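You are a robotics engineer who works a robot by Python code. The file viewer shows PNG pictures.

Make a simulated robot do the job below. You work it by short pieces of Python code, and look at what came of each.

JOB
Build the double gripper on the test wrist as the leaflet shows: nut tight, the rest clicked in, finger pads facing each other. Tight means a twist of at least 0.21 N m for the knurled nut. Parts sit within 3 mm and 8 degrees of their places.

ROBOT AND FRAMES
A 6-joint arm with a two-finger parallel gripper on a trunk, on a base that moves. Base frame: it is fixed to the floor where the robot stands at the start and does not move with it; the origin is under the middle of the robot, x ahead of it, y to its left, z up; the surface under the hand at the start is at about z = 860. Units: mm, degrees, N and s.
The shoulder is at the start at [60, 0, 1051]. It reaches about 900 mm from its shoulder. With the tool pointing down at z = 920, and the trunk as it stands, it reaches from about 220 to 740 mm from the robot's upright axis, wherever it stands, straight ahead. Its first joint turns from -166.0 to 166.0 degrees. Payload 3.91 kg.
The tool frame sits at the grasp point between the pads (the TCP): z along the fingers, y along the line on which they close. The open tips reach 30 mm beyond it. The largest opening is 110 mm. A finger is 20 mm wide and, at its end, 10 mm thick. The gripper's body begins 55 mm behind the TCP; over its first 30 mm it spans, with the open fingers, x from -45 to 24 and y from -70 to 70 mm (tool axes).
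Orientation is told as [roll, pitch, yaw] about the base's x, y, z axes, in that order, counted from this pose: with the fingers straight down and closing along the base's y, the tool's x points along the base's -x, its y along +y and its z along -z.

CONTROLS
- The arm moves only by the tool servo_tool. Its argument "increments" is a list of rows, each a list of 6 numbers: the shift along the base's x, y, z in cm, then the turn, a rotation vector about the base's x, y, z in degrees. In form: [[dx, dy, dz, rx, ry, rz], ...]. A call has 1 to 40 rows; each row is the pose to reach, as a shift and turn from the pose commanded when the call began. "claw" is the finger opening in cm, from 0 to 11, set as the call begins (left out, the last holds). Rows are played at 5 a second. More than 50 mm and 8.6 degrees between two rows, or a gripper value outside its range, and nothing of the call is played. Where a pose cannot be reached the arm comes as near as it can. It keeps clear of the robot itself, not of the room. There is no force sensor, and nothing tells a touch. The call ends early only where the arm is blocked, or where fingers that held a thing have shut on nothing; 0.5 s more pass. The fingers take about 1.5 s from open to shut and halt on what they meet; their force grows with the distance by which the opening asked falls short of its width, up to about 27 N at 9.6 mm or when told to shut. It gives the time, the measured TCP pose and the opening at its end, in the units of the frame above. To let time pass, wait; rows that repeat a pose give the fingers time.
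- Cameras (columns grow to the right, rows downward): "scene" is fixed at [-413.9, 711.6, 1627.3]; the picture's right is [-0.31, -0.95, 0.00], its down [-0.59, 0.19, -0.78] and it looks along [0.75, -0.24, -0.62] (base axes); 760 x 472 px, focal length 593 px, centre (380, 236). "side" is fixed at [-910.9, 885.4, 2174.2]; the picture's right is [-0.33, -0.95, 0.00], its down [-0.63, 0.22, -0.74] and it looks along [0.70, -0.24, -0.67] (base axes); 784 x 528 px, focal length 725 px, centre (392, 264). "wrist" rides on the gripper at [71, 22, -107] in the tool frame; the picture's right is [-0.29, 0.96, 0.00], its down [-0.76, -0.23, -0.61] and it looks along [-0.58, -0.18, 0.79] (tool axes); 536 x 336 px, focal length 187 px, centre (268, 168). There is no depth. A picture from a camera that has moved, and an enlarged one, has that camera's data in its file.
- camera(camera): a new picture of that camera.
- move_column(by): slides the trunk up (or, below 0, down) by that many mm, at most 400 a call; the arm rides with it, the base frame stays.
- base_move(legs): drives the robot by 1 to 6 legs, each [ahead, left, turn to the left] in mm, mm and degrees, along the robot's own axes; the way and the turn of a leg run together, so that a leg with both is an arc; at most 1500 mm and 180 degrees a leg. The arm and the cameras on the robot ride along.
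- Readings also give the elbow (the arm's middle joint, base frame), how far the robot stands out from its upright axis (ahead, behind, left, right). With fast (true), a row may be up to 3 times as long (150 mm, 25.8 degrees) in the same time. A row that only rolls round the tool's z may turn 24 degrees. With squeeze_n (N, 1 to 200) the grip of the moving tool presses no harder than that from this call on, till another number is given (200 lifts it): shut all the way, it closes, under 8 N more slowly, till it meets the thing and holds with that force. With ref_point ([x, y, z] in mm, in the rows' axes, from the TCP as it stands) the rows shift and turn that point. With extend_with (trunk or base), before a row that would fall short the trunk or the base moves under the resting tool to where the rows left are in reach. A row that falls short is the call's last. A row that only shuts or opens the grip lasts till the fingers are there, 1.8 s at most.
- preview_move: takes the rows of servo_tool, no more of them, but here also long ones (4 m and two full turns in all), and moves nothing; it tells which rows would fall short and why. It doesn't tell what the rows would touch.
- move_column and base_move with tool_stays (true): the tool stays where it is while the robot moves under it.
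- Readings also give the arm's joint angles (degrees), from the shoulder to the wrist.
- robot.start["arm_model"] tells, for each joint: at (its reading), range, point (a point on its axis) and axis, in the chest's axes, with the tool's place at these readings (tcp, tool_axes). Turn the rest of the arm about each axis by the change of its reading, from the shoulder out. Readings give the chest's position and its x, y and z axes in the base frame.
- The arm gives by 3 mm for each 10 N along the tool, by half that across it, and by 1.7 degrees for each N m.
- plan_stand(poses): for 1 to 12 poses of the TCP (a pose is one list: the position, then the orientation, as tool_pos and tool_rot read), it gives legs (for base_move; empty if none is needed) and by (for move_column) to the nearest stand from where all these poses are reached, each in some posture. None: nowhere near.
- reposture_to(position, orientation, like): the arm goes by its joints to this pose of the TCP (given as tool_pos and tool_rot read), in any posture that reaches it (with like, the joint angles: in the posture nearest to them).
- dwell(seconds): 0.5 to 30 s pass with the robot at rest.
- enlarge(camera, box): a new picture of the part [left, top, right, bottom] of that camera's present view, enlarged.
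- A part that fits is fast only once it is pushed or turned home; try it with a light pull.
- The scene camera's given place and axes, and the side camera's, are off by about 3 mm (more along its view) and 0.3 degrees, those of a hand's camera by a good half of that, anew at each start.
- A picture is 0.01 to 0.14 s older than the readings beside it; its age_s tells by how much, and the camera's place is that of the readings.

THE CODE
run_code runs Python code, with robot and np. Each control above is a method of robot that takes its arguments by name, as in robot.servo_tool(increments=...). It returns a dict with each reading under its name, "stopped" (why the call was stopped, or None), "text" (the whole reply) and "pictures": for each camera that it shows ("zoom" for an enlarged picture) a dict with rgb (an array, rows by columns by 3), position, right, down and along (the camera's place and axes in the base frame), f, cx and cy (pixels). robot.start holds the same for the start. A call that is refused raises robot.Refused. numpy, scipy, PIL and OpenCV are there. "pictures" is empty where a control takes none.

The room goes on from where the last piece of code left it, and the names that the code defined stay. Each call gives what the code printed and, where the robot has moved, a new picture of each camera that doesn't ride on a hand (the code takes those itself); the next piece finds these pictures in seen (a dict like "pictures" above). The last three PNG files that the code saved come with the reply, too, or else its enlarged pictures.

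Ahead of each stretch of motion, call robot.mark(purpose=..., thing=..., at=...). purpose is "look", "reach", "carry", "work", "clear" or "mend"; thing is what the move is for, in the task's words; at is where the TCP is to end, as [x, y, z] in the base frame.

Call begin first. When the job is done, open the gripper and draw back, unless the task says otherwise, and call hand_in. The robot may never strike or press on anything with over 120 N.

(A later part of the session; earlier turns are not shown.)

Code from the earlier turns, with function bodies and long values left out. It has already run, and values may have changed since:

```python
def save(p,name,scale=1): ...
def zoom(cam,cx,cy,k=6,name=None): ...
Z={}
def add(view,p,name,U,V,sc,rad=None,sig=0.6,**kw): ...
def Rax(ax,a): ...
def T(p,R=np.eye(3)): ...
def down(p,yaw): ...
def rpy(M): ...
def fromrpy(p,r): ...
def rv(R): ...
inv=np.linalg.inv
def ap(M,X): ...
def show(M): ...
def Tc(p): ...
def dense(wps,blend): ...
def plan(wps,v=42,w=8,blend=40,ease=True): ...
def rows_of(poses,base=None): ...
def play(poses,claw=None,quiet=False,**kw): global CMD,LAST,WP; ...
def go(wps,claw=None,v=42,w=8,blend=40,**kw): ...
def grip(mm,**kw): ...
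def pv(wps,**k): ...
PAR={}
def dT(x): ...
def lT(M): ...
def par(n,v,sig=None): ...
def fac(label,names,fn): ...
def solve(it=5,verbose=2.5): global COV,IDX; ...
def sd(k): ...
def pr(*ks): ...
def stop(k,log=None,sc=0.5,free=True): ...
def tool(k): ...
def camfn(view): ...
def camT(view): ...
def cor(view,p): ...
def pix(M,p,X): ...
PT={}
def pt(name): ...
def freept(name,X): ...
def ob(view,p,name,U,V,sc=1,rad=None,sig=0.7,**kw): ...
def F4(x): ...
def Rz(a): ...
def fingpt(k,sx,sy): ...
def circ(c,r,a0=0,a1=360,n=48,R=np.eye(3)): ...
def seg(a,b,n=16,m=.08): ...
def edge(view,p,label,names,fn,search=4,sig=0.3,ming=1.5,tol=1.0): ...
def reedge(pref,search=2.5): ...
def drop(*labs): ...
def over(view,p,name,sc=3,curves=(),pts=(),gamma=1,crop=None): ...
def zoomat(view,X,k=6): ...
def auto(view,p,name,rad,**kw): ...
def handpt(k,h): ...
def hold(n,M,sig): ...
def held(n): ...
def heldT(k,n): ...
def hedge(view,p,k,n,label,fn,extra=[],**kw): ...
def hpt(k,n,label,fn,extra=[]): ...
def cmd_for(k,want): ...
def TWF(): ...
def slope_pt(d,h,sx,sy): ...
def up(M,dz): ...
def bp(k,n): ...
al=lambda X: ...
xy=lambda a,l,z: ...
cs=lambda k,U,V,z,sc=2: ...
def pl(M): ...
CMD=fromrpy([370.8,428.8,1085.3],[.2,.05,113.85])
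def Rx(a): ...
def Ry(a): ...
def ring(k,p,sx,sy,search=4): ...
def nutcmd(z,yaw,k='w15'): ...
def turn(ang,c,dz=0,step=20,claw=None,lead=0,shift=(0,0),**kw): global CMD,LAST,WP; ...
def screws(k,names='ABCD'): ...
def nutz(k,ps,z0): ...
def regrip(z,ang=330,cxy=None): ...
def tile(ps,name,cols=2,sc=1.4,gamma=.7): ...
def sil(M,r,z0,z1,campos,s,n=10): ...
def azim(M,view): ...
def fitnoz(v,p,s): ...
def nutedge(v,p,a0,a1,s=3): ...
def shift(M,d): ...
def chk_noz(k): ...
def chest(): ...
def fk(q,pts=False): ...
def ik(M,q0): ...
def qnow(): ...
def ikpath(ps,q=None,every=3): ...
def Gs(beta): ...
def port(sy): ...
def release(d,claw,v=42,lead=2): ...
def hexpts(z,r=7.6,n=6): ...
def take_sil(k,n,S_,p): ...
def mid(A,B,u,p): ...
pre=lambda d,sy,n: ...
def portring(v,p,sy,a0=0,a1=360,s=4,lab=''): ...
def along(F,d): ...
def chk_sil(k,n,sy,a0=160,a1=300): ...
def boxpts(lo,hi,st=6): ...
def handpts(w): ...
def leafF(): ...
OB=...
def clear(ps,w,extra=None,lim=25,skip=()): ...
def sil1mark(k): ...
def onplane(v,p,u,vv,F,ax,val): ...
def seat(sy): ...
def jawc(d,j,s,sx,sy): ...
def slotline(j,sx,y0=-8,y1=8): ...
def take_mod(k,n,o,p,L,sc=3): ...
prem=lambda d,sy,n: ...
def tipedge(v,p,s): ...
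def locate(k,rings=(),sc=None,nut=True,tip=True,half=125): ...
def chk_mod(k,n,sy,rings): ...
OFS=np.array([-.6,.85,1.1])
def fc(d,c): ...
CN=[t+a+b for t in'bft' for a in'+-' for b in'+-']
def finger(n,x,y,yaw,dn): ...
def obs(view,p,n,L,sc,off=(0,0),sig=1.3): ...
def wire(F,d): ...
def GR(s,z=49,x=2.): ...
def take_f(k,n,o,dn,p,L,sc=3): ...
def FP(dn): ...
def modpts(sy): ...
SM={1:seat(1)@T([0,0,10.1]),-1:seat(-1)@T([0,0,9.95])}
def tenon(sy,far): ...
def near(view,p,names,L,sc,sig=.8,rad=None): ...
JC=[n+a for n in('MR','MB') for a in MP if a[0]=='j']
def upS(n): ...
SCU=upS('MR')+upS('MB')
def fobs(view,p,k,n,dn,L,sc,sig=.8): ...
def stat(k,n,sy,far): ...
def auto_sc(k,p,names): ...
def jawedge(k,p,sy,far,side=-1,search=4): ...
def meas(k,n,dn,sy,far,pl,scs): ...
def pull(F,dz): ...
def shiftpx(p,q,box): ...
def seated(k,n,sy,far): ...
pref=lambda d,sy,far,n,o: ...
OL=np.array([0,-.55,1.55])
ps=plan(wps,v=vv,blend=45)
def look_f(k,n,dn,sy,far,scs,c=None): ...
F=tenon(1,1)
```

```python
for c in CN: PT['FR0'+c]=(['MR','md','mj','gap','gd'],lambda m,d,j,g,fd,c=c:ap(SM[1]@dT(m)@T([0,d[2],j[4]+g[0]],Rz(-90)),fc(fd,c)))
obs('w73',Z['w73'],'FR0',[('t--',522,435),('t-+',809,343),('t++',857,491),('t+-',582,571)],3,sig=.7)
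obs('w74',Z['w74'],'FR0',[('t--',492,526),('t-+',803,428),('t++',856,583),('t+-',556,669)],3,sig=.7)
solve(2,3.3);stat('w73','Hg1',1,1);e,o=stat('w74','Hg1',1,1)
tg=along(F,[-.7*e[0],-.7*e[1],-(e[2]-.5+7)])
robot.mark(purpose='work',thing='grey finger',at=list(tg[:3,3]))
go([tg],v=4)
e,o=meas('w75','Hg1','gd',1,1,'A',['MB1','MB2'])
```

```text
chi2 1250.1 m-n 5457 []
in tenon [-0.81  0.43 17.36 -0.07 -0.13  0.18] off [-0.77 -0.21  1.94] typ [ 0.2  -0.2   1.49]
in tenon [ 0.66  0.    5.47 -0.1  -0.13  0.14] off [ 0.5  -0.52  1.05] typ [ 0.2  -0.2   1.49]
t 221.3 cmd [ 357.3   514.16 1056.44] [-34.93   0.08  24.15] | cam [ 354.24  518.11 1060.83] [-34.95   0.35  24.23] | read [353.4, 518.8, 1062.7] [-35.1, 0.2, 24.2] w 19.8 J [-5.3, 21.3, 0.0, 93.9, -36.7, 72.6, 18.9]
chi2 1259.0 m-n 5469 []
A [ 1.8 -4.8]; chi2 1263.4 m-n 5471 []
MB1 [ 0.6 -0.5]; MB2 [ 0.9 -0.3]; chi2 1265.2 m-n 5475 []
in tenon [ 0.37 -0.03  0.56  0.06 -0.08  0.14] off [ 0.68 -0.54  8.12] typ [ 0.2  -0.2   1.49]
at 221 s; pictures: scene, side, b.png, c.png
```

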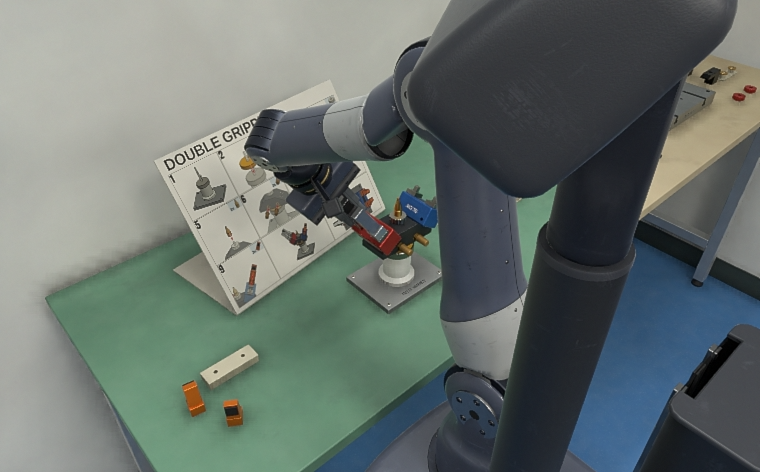

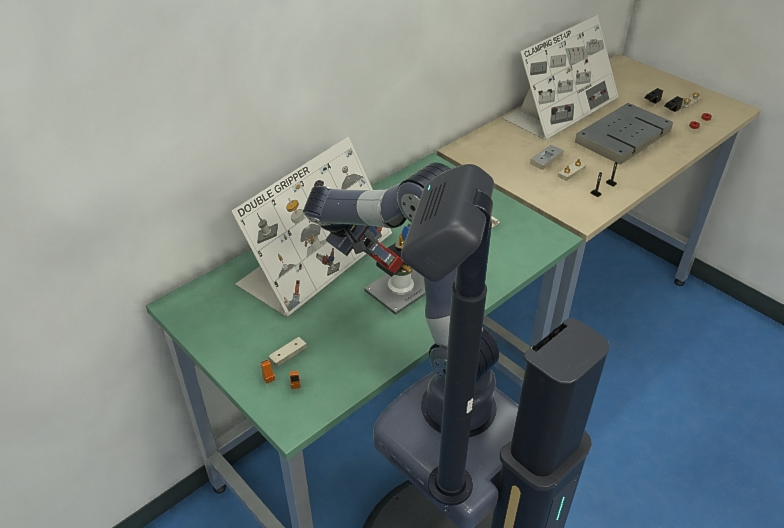

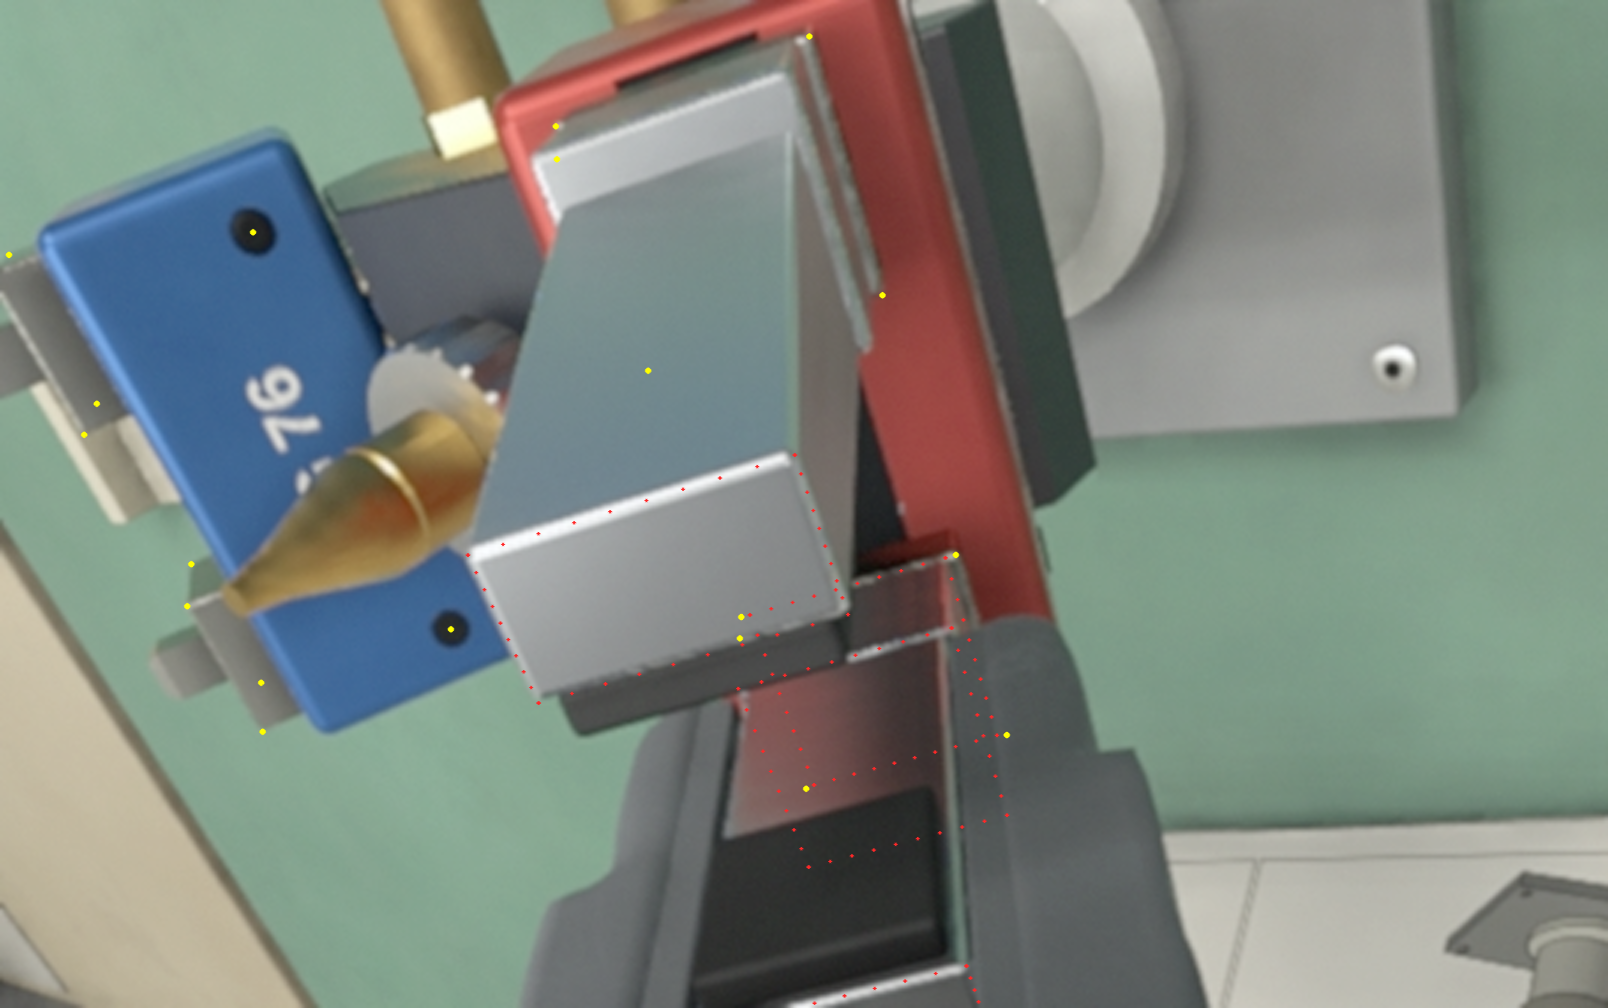

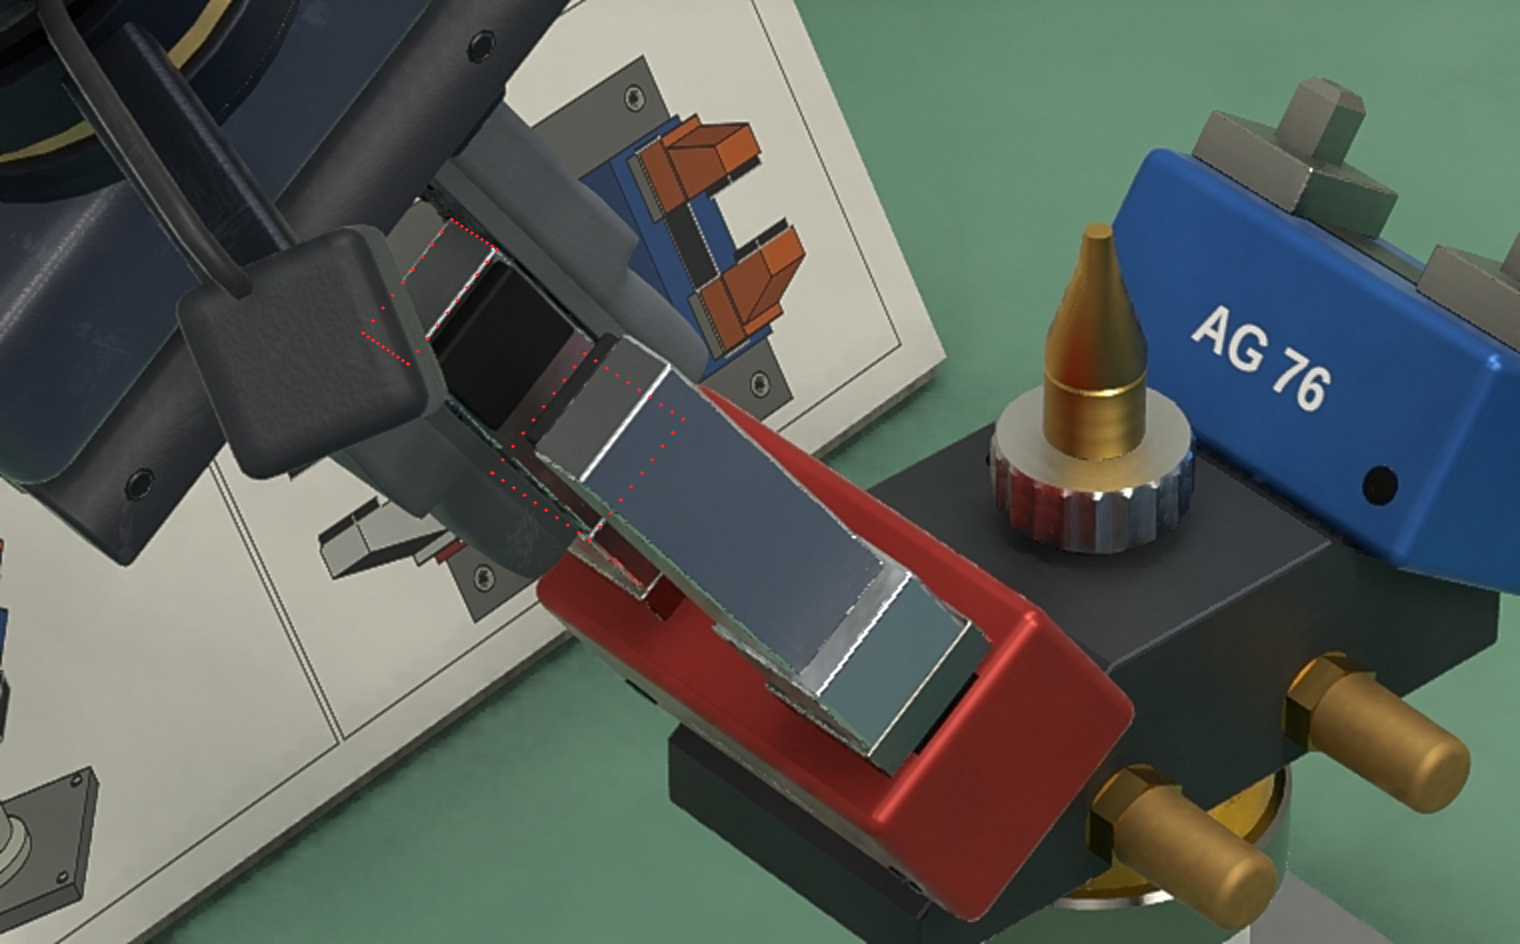

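```python
dz=o[2]+0.1
robot.mark(purpose='work',thing='grey finger',at=list(along(F,[0,0,dz])[:3,3]))
pull(F,dz)
e,o=meas('w76','Hg1','gd',1,1,'A',['MB1','MB2'])
print('finger in scene',shiftpx(Z['sw75'],Z['sw76'],(225,120,290,200)),'first finger in wrist',shiftpx(Z['w75'],Z['w76'],(150,130,290,230)))
```

```text
t 222.6 cmd [ 355.4   518.47 1063.17] [-34.93   0.08  24.15] | cam [ 354.29  518.   1060.95] [-34.81   0.35  24.25] | read [353.4, 518.7, 1062.8] [-34.9, 0.1, 24.2] w 19.8 J [-5.4, 21.0, 0.0, 94.1, -36.6, 72.7, 18.9]
chi2 1273.4 m-n 5487 []
A [ 2.5 -3.7]; chi2 1276.7 m-n 5489 []
MB1 [ 0.3 -0.8]; MB2 [ 0.7 -0.6]; chi2 1278.9 m-n 5493 []
in tenon [ 0.43  0.04  0.56 -0.08 -0.06  0.15] off [ 0.76 -0.49 -0.1 ] typ [ 0.2  -0.2   1.49]
finger in scene [ 0.35 -0.52] first finger in wrist [ 0.58 -0.44]
at 223 s; pictures: scene, side, b.png, c.png
```

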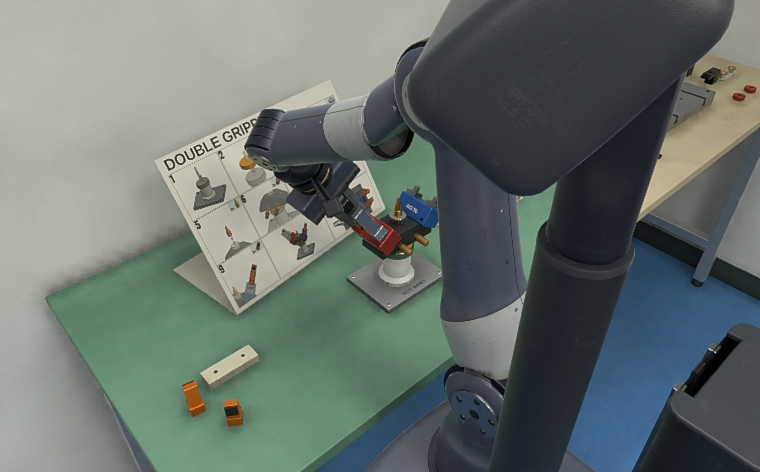

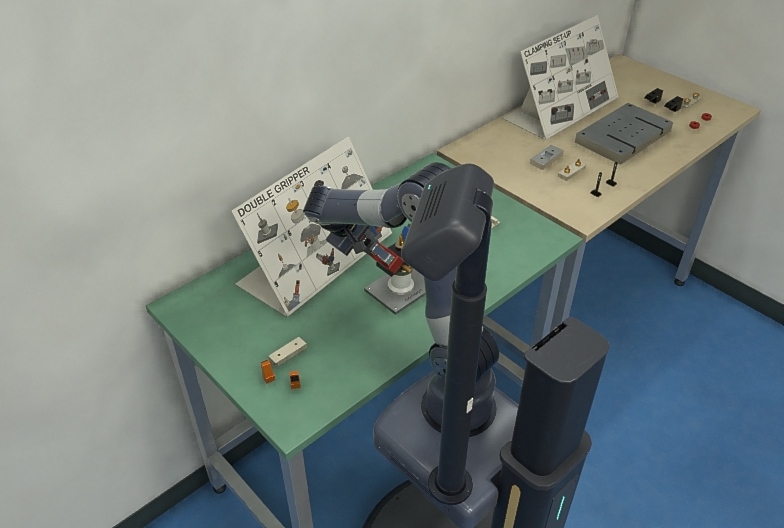

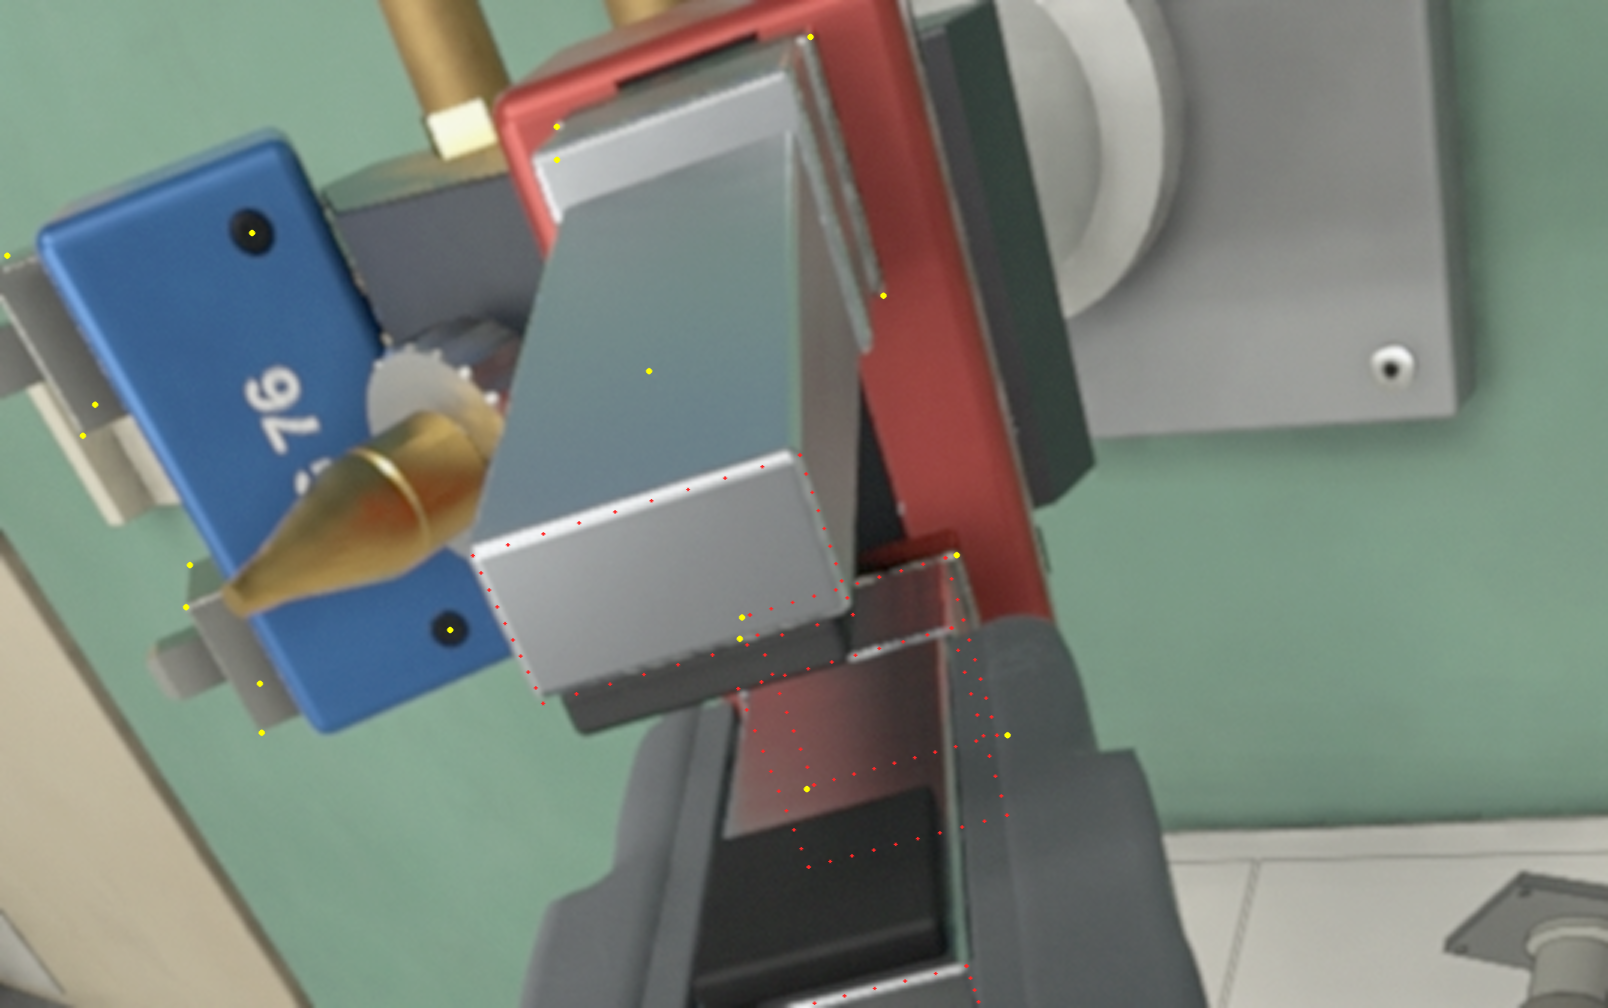

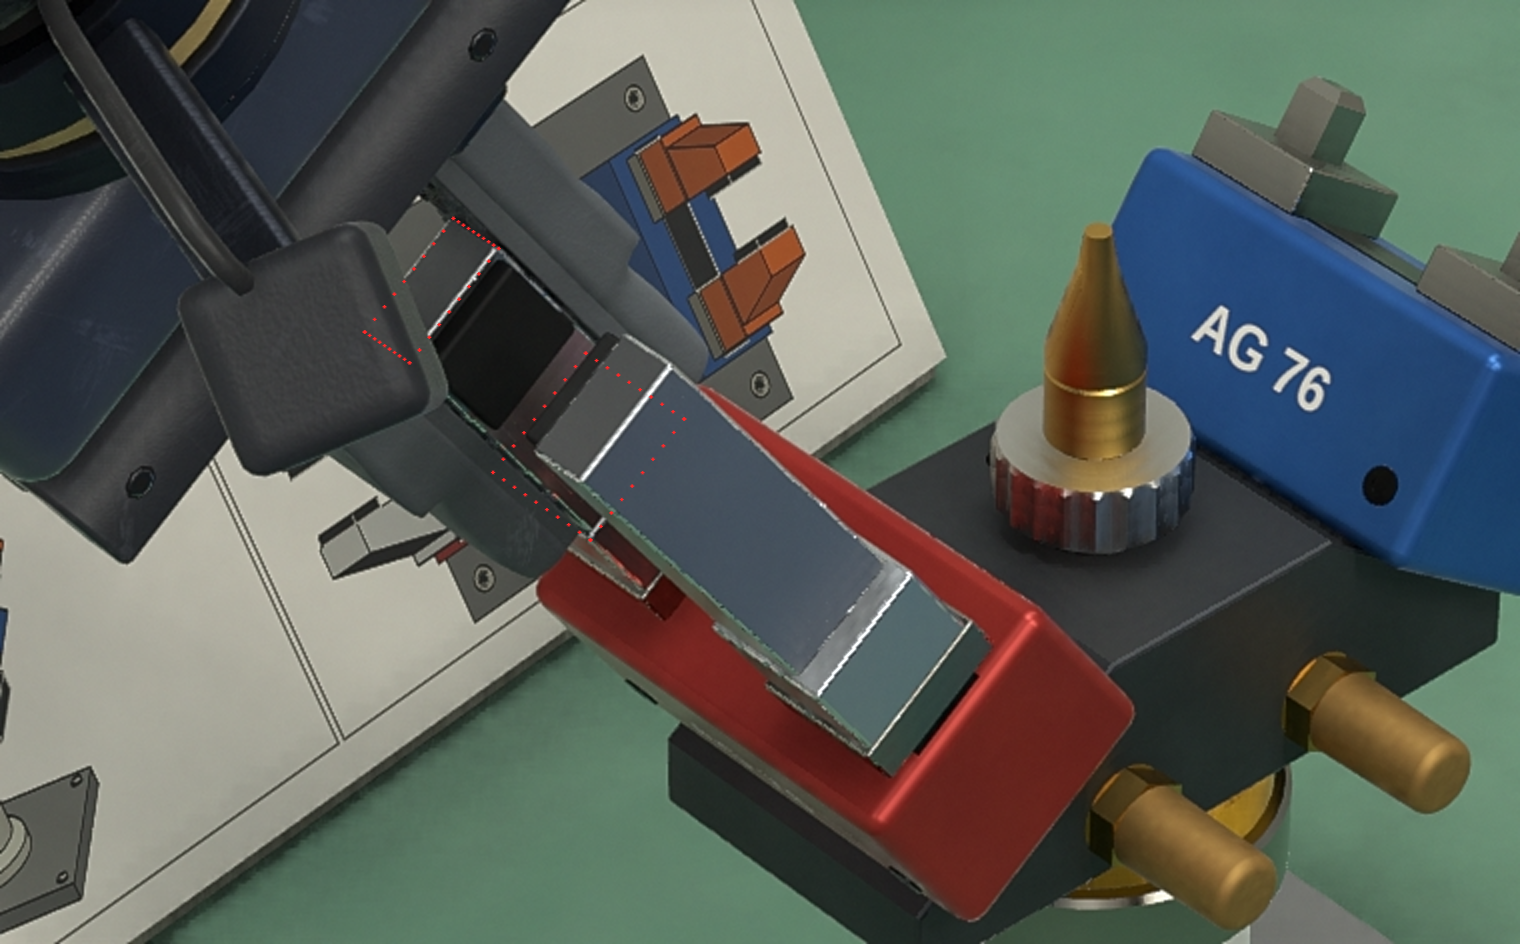

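```python
seated('w76','Hg1',1,1)
d=-CMD[:3,2]*66
robot.mark(purpose='clear',thing='grey finger',at=list(CMD[:3,3]+d))
release(d,40)
stop('w77',sc=4);solve(2,9);screws('w77','A');solve(2,9)
OB['fr1']=(tenon(1,1),[-10.6,-10.6,0],[13.5,10.6,72])
OB['holder']=(F4([249,750,0,0]),[-45,-45,860],[45,45,876])
p=Z['w77']=zoom('wrist',250,85,4)
try: auto_sc('w77',p,['MB1','MB2']);solve(2,3.3)
except Exception as ex: print(ex)
over('w77',p,'b.png',3,curves=wire(tenon(1,1)@T([0,0,.5]),PAR['gd'])[4:]+wire(tenon(1,0)@T([0,0,.5]),PAR['gd'])[8:],gamma=.7)
Z['sw77']=zoom('scene',370,218,6);over('scene',Z['sw77'],'c.png',2,curves=wire(tenon(1,1)@T([0,0,.5]),PAR['gd'])[8:])
stat('w77','Hg1',1,1)
Fg=F4(PAR['O2']);G=shift(Fg@GR(1,49),-OFS);P1=up(G,52)
c=al(CMD[:3,3]);print(c,al(G[:3,3]))
W1=mid(CMD,G,.55,xy(485,530,1065))
wps=[W1,P1,G];vv=[42,42,22]
ps=plan(wps,v=vv,blend=35)
clear(ps,40,lim=40);ikpath(ps,every=2);print(robot.preview_move(increments=rows_of(ps))['text'])
```

```text
t 224.7 cmd [ 340.01  552.99 1117.28] [-34.93   0.08  24.15] | cam [ 338.56  554.46 1118.78] [-34.91   0.27  24.15] | read [338.4, 555.2, 1118.3] [-35.0, 0.3, 24.3] w 39.9 J [-11.0, 18.2, 0.0, 87.3, -34.4, 83.5, 17.6]
chi2 1285.1 m-n 5511 []
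A [ 0.7 -2.4]; chi2 1286.3 m-n 5513 []
MB1 [-1.  -0.3]; MB2 [-1.  -0.8]; chi2 1288.7 m-n 5517 []
in tenon [-0.54 -0.4  68.71 -0.03 -0.02  0.12] off [-0.06 -1.08  2.21] typ [ 0.2  -0.2   1.49]
[ 535.53  366.88 1117.28] [443.89 627.51 908.  ]
clearance {'table': (19.1, 11), 'o1': (18.3, 11), 'o2': (9.0, 9), 'fr0': (26.8, 1), 'fr1': (18.5, 0), 'holder': (39.9, 11)} rows 12
0 [ 531.  382. 1112.] [-12.  18.  88. -32.  84.  21.] 0.0 wrist [ 533.  494. 1284.]
2 [ 510.  450. 1091.] [-19.  18.  89. -23.  84.  33.] 0.0 wrist [ 517.  537. 1276.]
4 [ 486.  525. 1063.] [-26.  19.  92. -14.  79.  48.] 0.0 wrist [ 495.  581. 1260.]
6 [ 463.  582. 1009.] [-31.  21.  98.  -6.  66.  60.] 0.0 wrist [ 469.  608. 1212.]
8 [445. 625. 951.] [-35.  26. 104.  -0.  51.  68.] 0.0 wrist [ 445.  625. 1156.]
10 [444. 628. 915.] [-36.  30. 105.  -0.  45.  69.] 0.0 wrist [ 444.  627. 1120.]
11 [444. 628. 908.] [-36.  31. 105.  -0.  43.  69.] 0.0 wrist [ 444.  627. 1113.]
max joint step 8.2
every row is in reach
at 225 s; pictures: scene, side, b.png, c.png
```

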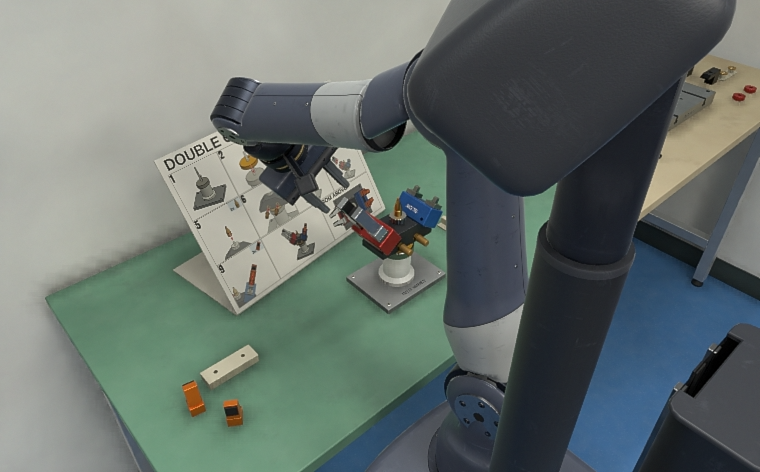

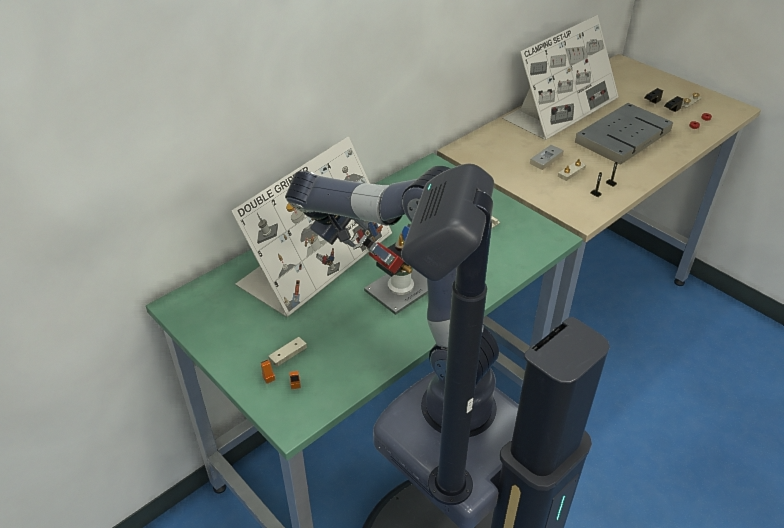

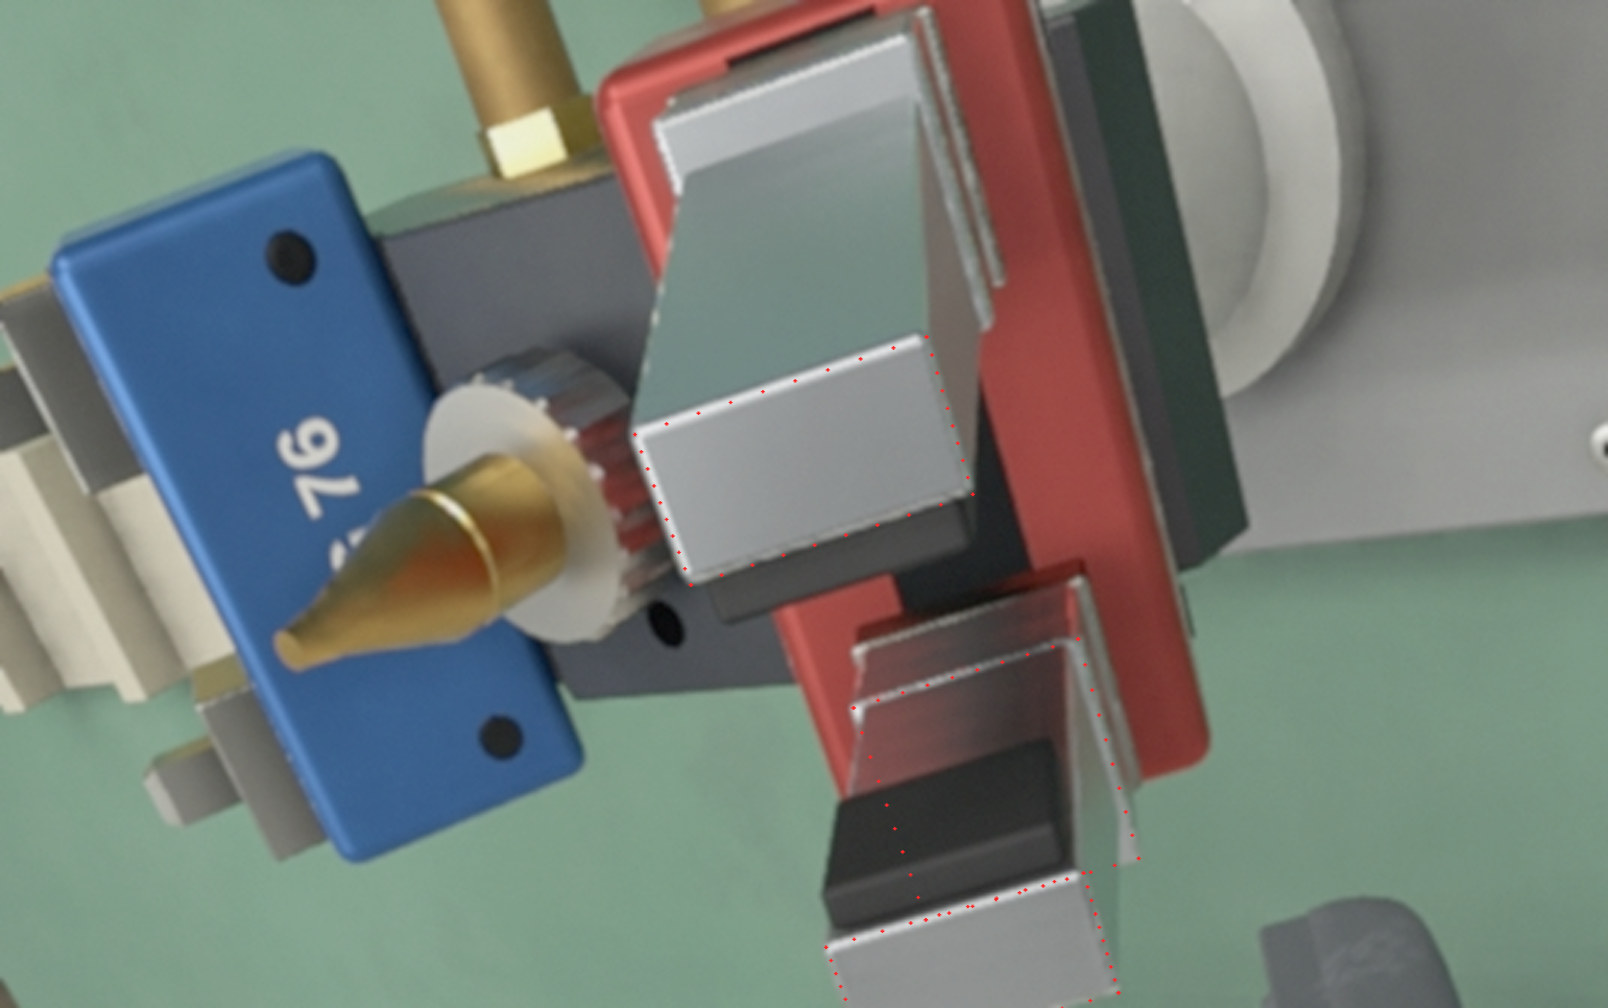

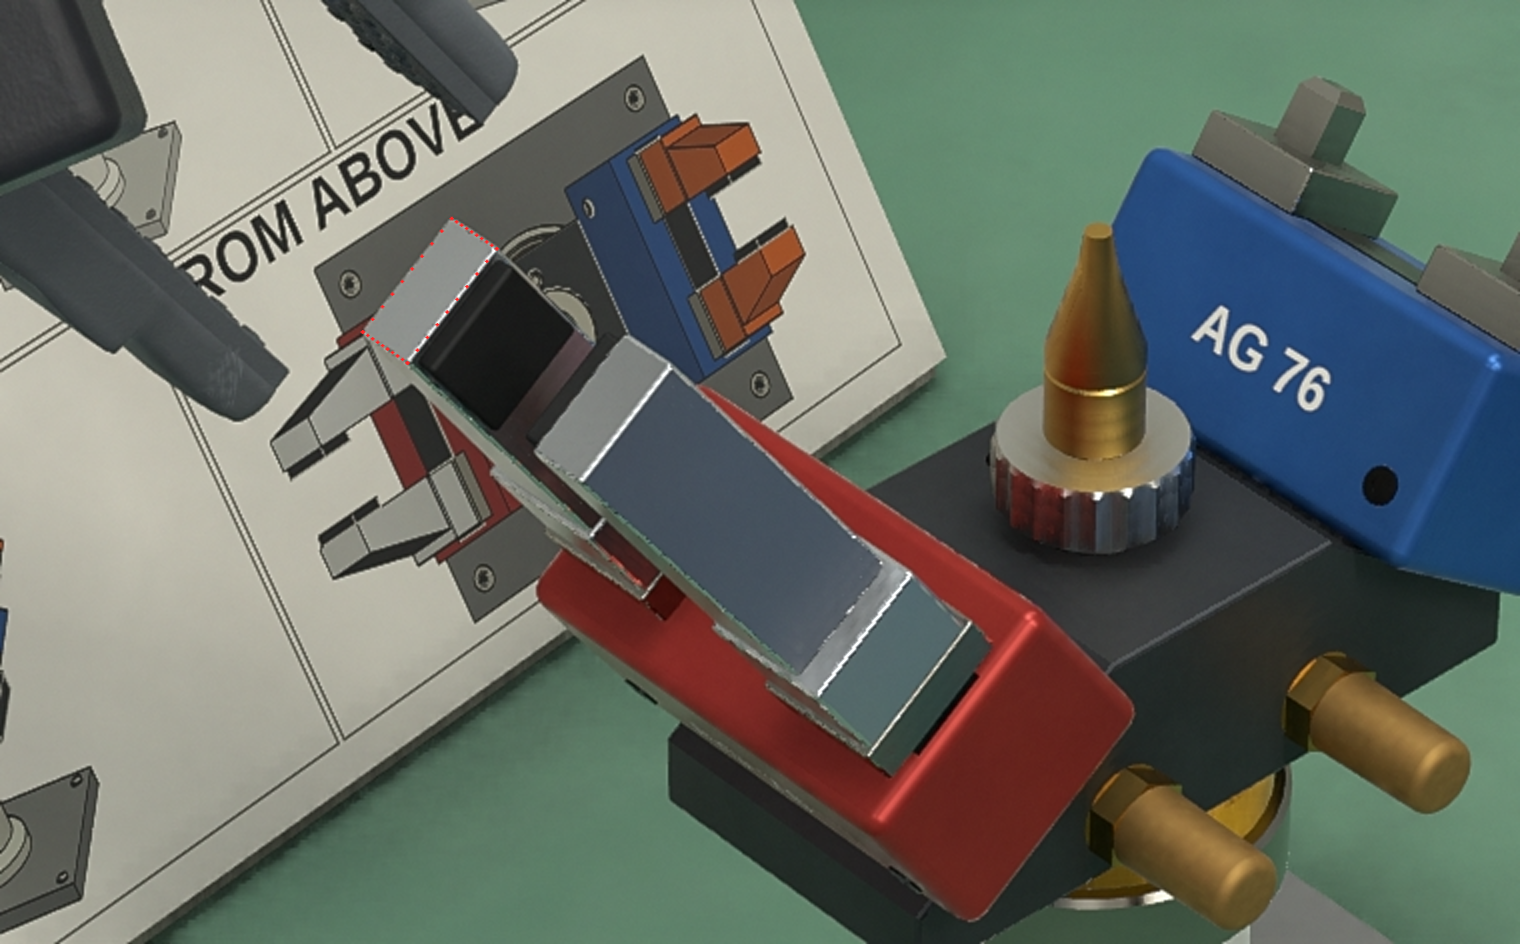

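```python
P1=up(G,60);wps=[W1,P1,G];vv=[42,42,20]
ps=plan(wps,v=vv,blend=30)
clear(ps,40,lim=40)
robot.mark(purpose='reach',thing='orange finger',at=list(G[:3,3]))
play(ps)
stop('w78',sc=1.5);solve(2,9)
Z['w78']=zoom('wrist',268,150,4)
over('w78',Z['w78'],'a.png',3,curves=wire(Fg,PAR['od']),gamma=.7)
print(lT(inv(Fg@GR(1))@tool('w78')))
```

```text
clearance {'table': (19.1, 12), 'o1': (18.3, 12), 'o2': (9.3, 10), 'fr0': (26.7, 1), 'fr1': (18.5, 0), 'holder': (39.9, 12)} rows 13
t 227.7 cmd [150.28 753.8  908.  ] [ 0.    0.   -8.81] | cam [149.69 755.23 908.  ] [-0.31  0.02 -8.72] | read [149.6, 754.5, 908.8] [-0.2, 0.0, -8.7] w 39.9 J [-36.0, 31.2, 0.0, 105.0, -0.1, 43.9, 69.0]
chi2 1292.7 m-n 5529 []
[-0.09  0.26  0.51  0.28  0.   -0.08]
at 228 s; pictures: scene, side, a.png
```

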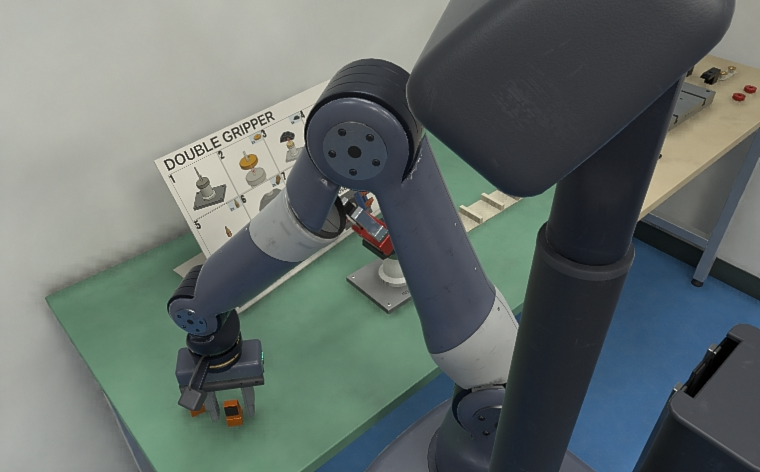

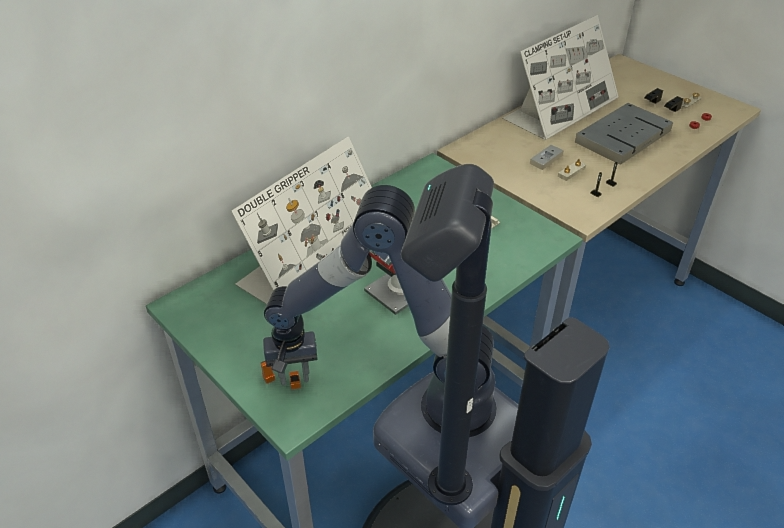

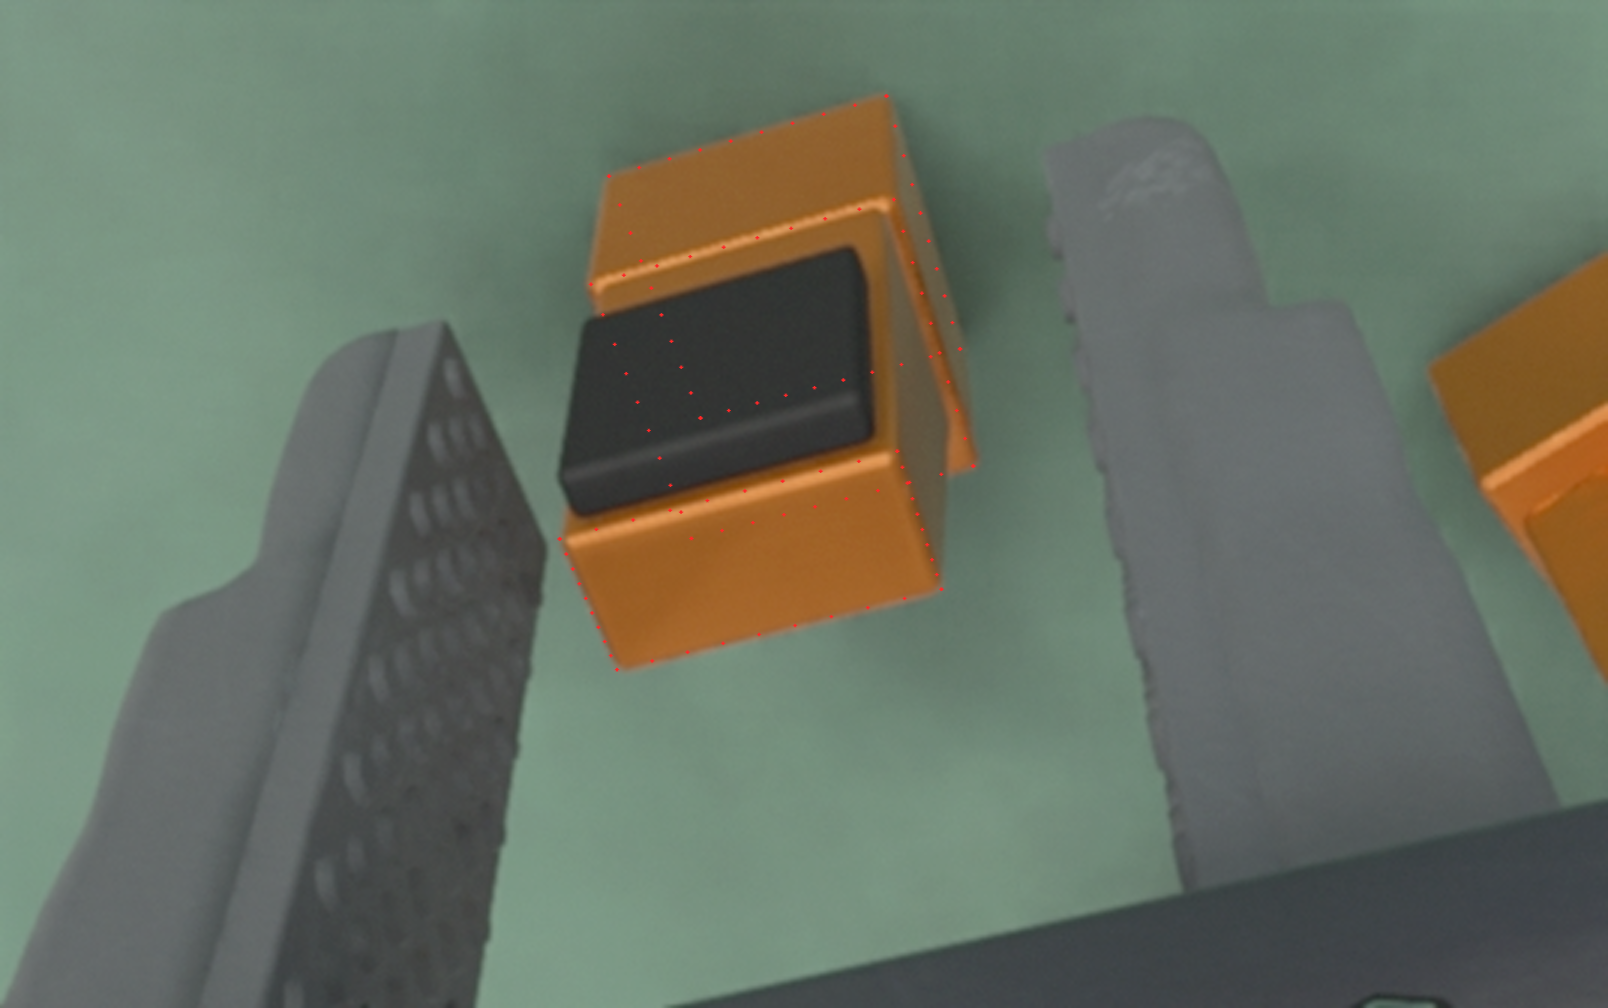

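```python
obs('w78',Z['w78'],'O2',[('t++',560,540),('t+-',897,452),('t--',942,590),('t-+',618,672),('f++',589,283),('f+-',893,198),('f--',977,465),('b++',607,175),('b+-',887,94)],3,sig=1)
fac('same foot',['gd','od'],lambda a,b:(a-b)[:6]/.05)
solve(2,3.3)
e=lT(inv(F4(PAR['O2'])@GR(1))@tool('w78'));print(e);pr('od')
grip(0);stop('w79',sc=1.5);solve(2,9)
Z['w79']=zoom('wrist',268,150,4)
over('w79',Z['w79'],'a.png',3,curves=wire(F4(PAR['O2']),PAR['od']),gamma=.7)
Z['sw79']=zoom('scene',225,403,6);save(Z['sw79'],'c.png',2)
```

```text
chi2 1297.9 m-n 5553 []
[-0.16  0.23  0.66  0.28 -0.01  0.04]
od [10.67 10.67 17.36  9.76 10.71  1.19 49.33] +- [0.05 0.05 0.13 0.04 0.07 0.07 0.18]
t 228.5 cmd [150.28 753.8  908.  ] [ 0.    0.   -8.81] | cam [149.42 755.37 908.54] [-0.34 -0.01 -8.71] | read [149.3, 754.6, 909.3] [-0.3, 0.0, -8.7] w 19.2 J [-36.1, 31.1, 0.0, 105.0, -0.2, 44.1, 69.0]
chi2 1301.0 m-n 5565 []
at 229 s; pictures: scene, side, a.png, c.png
```

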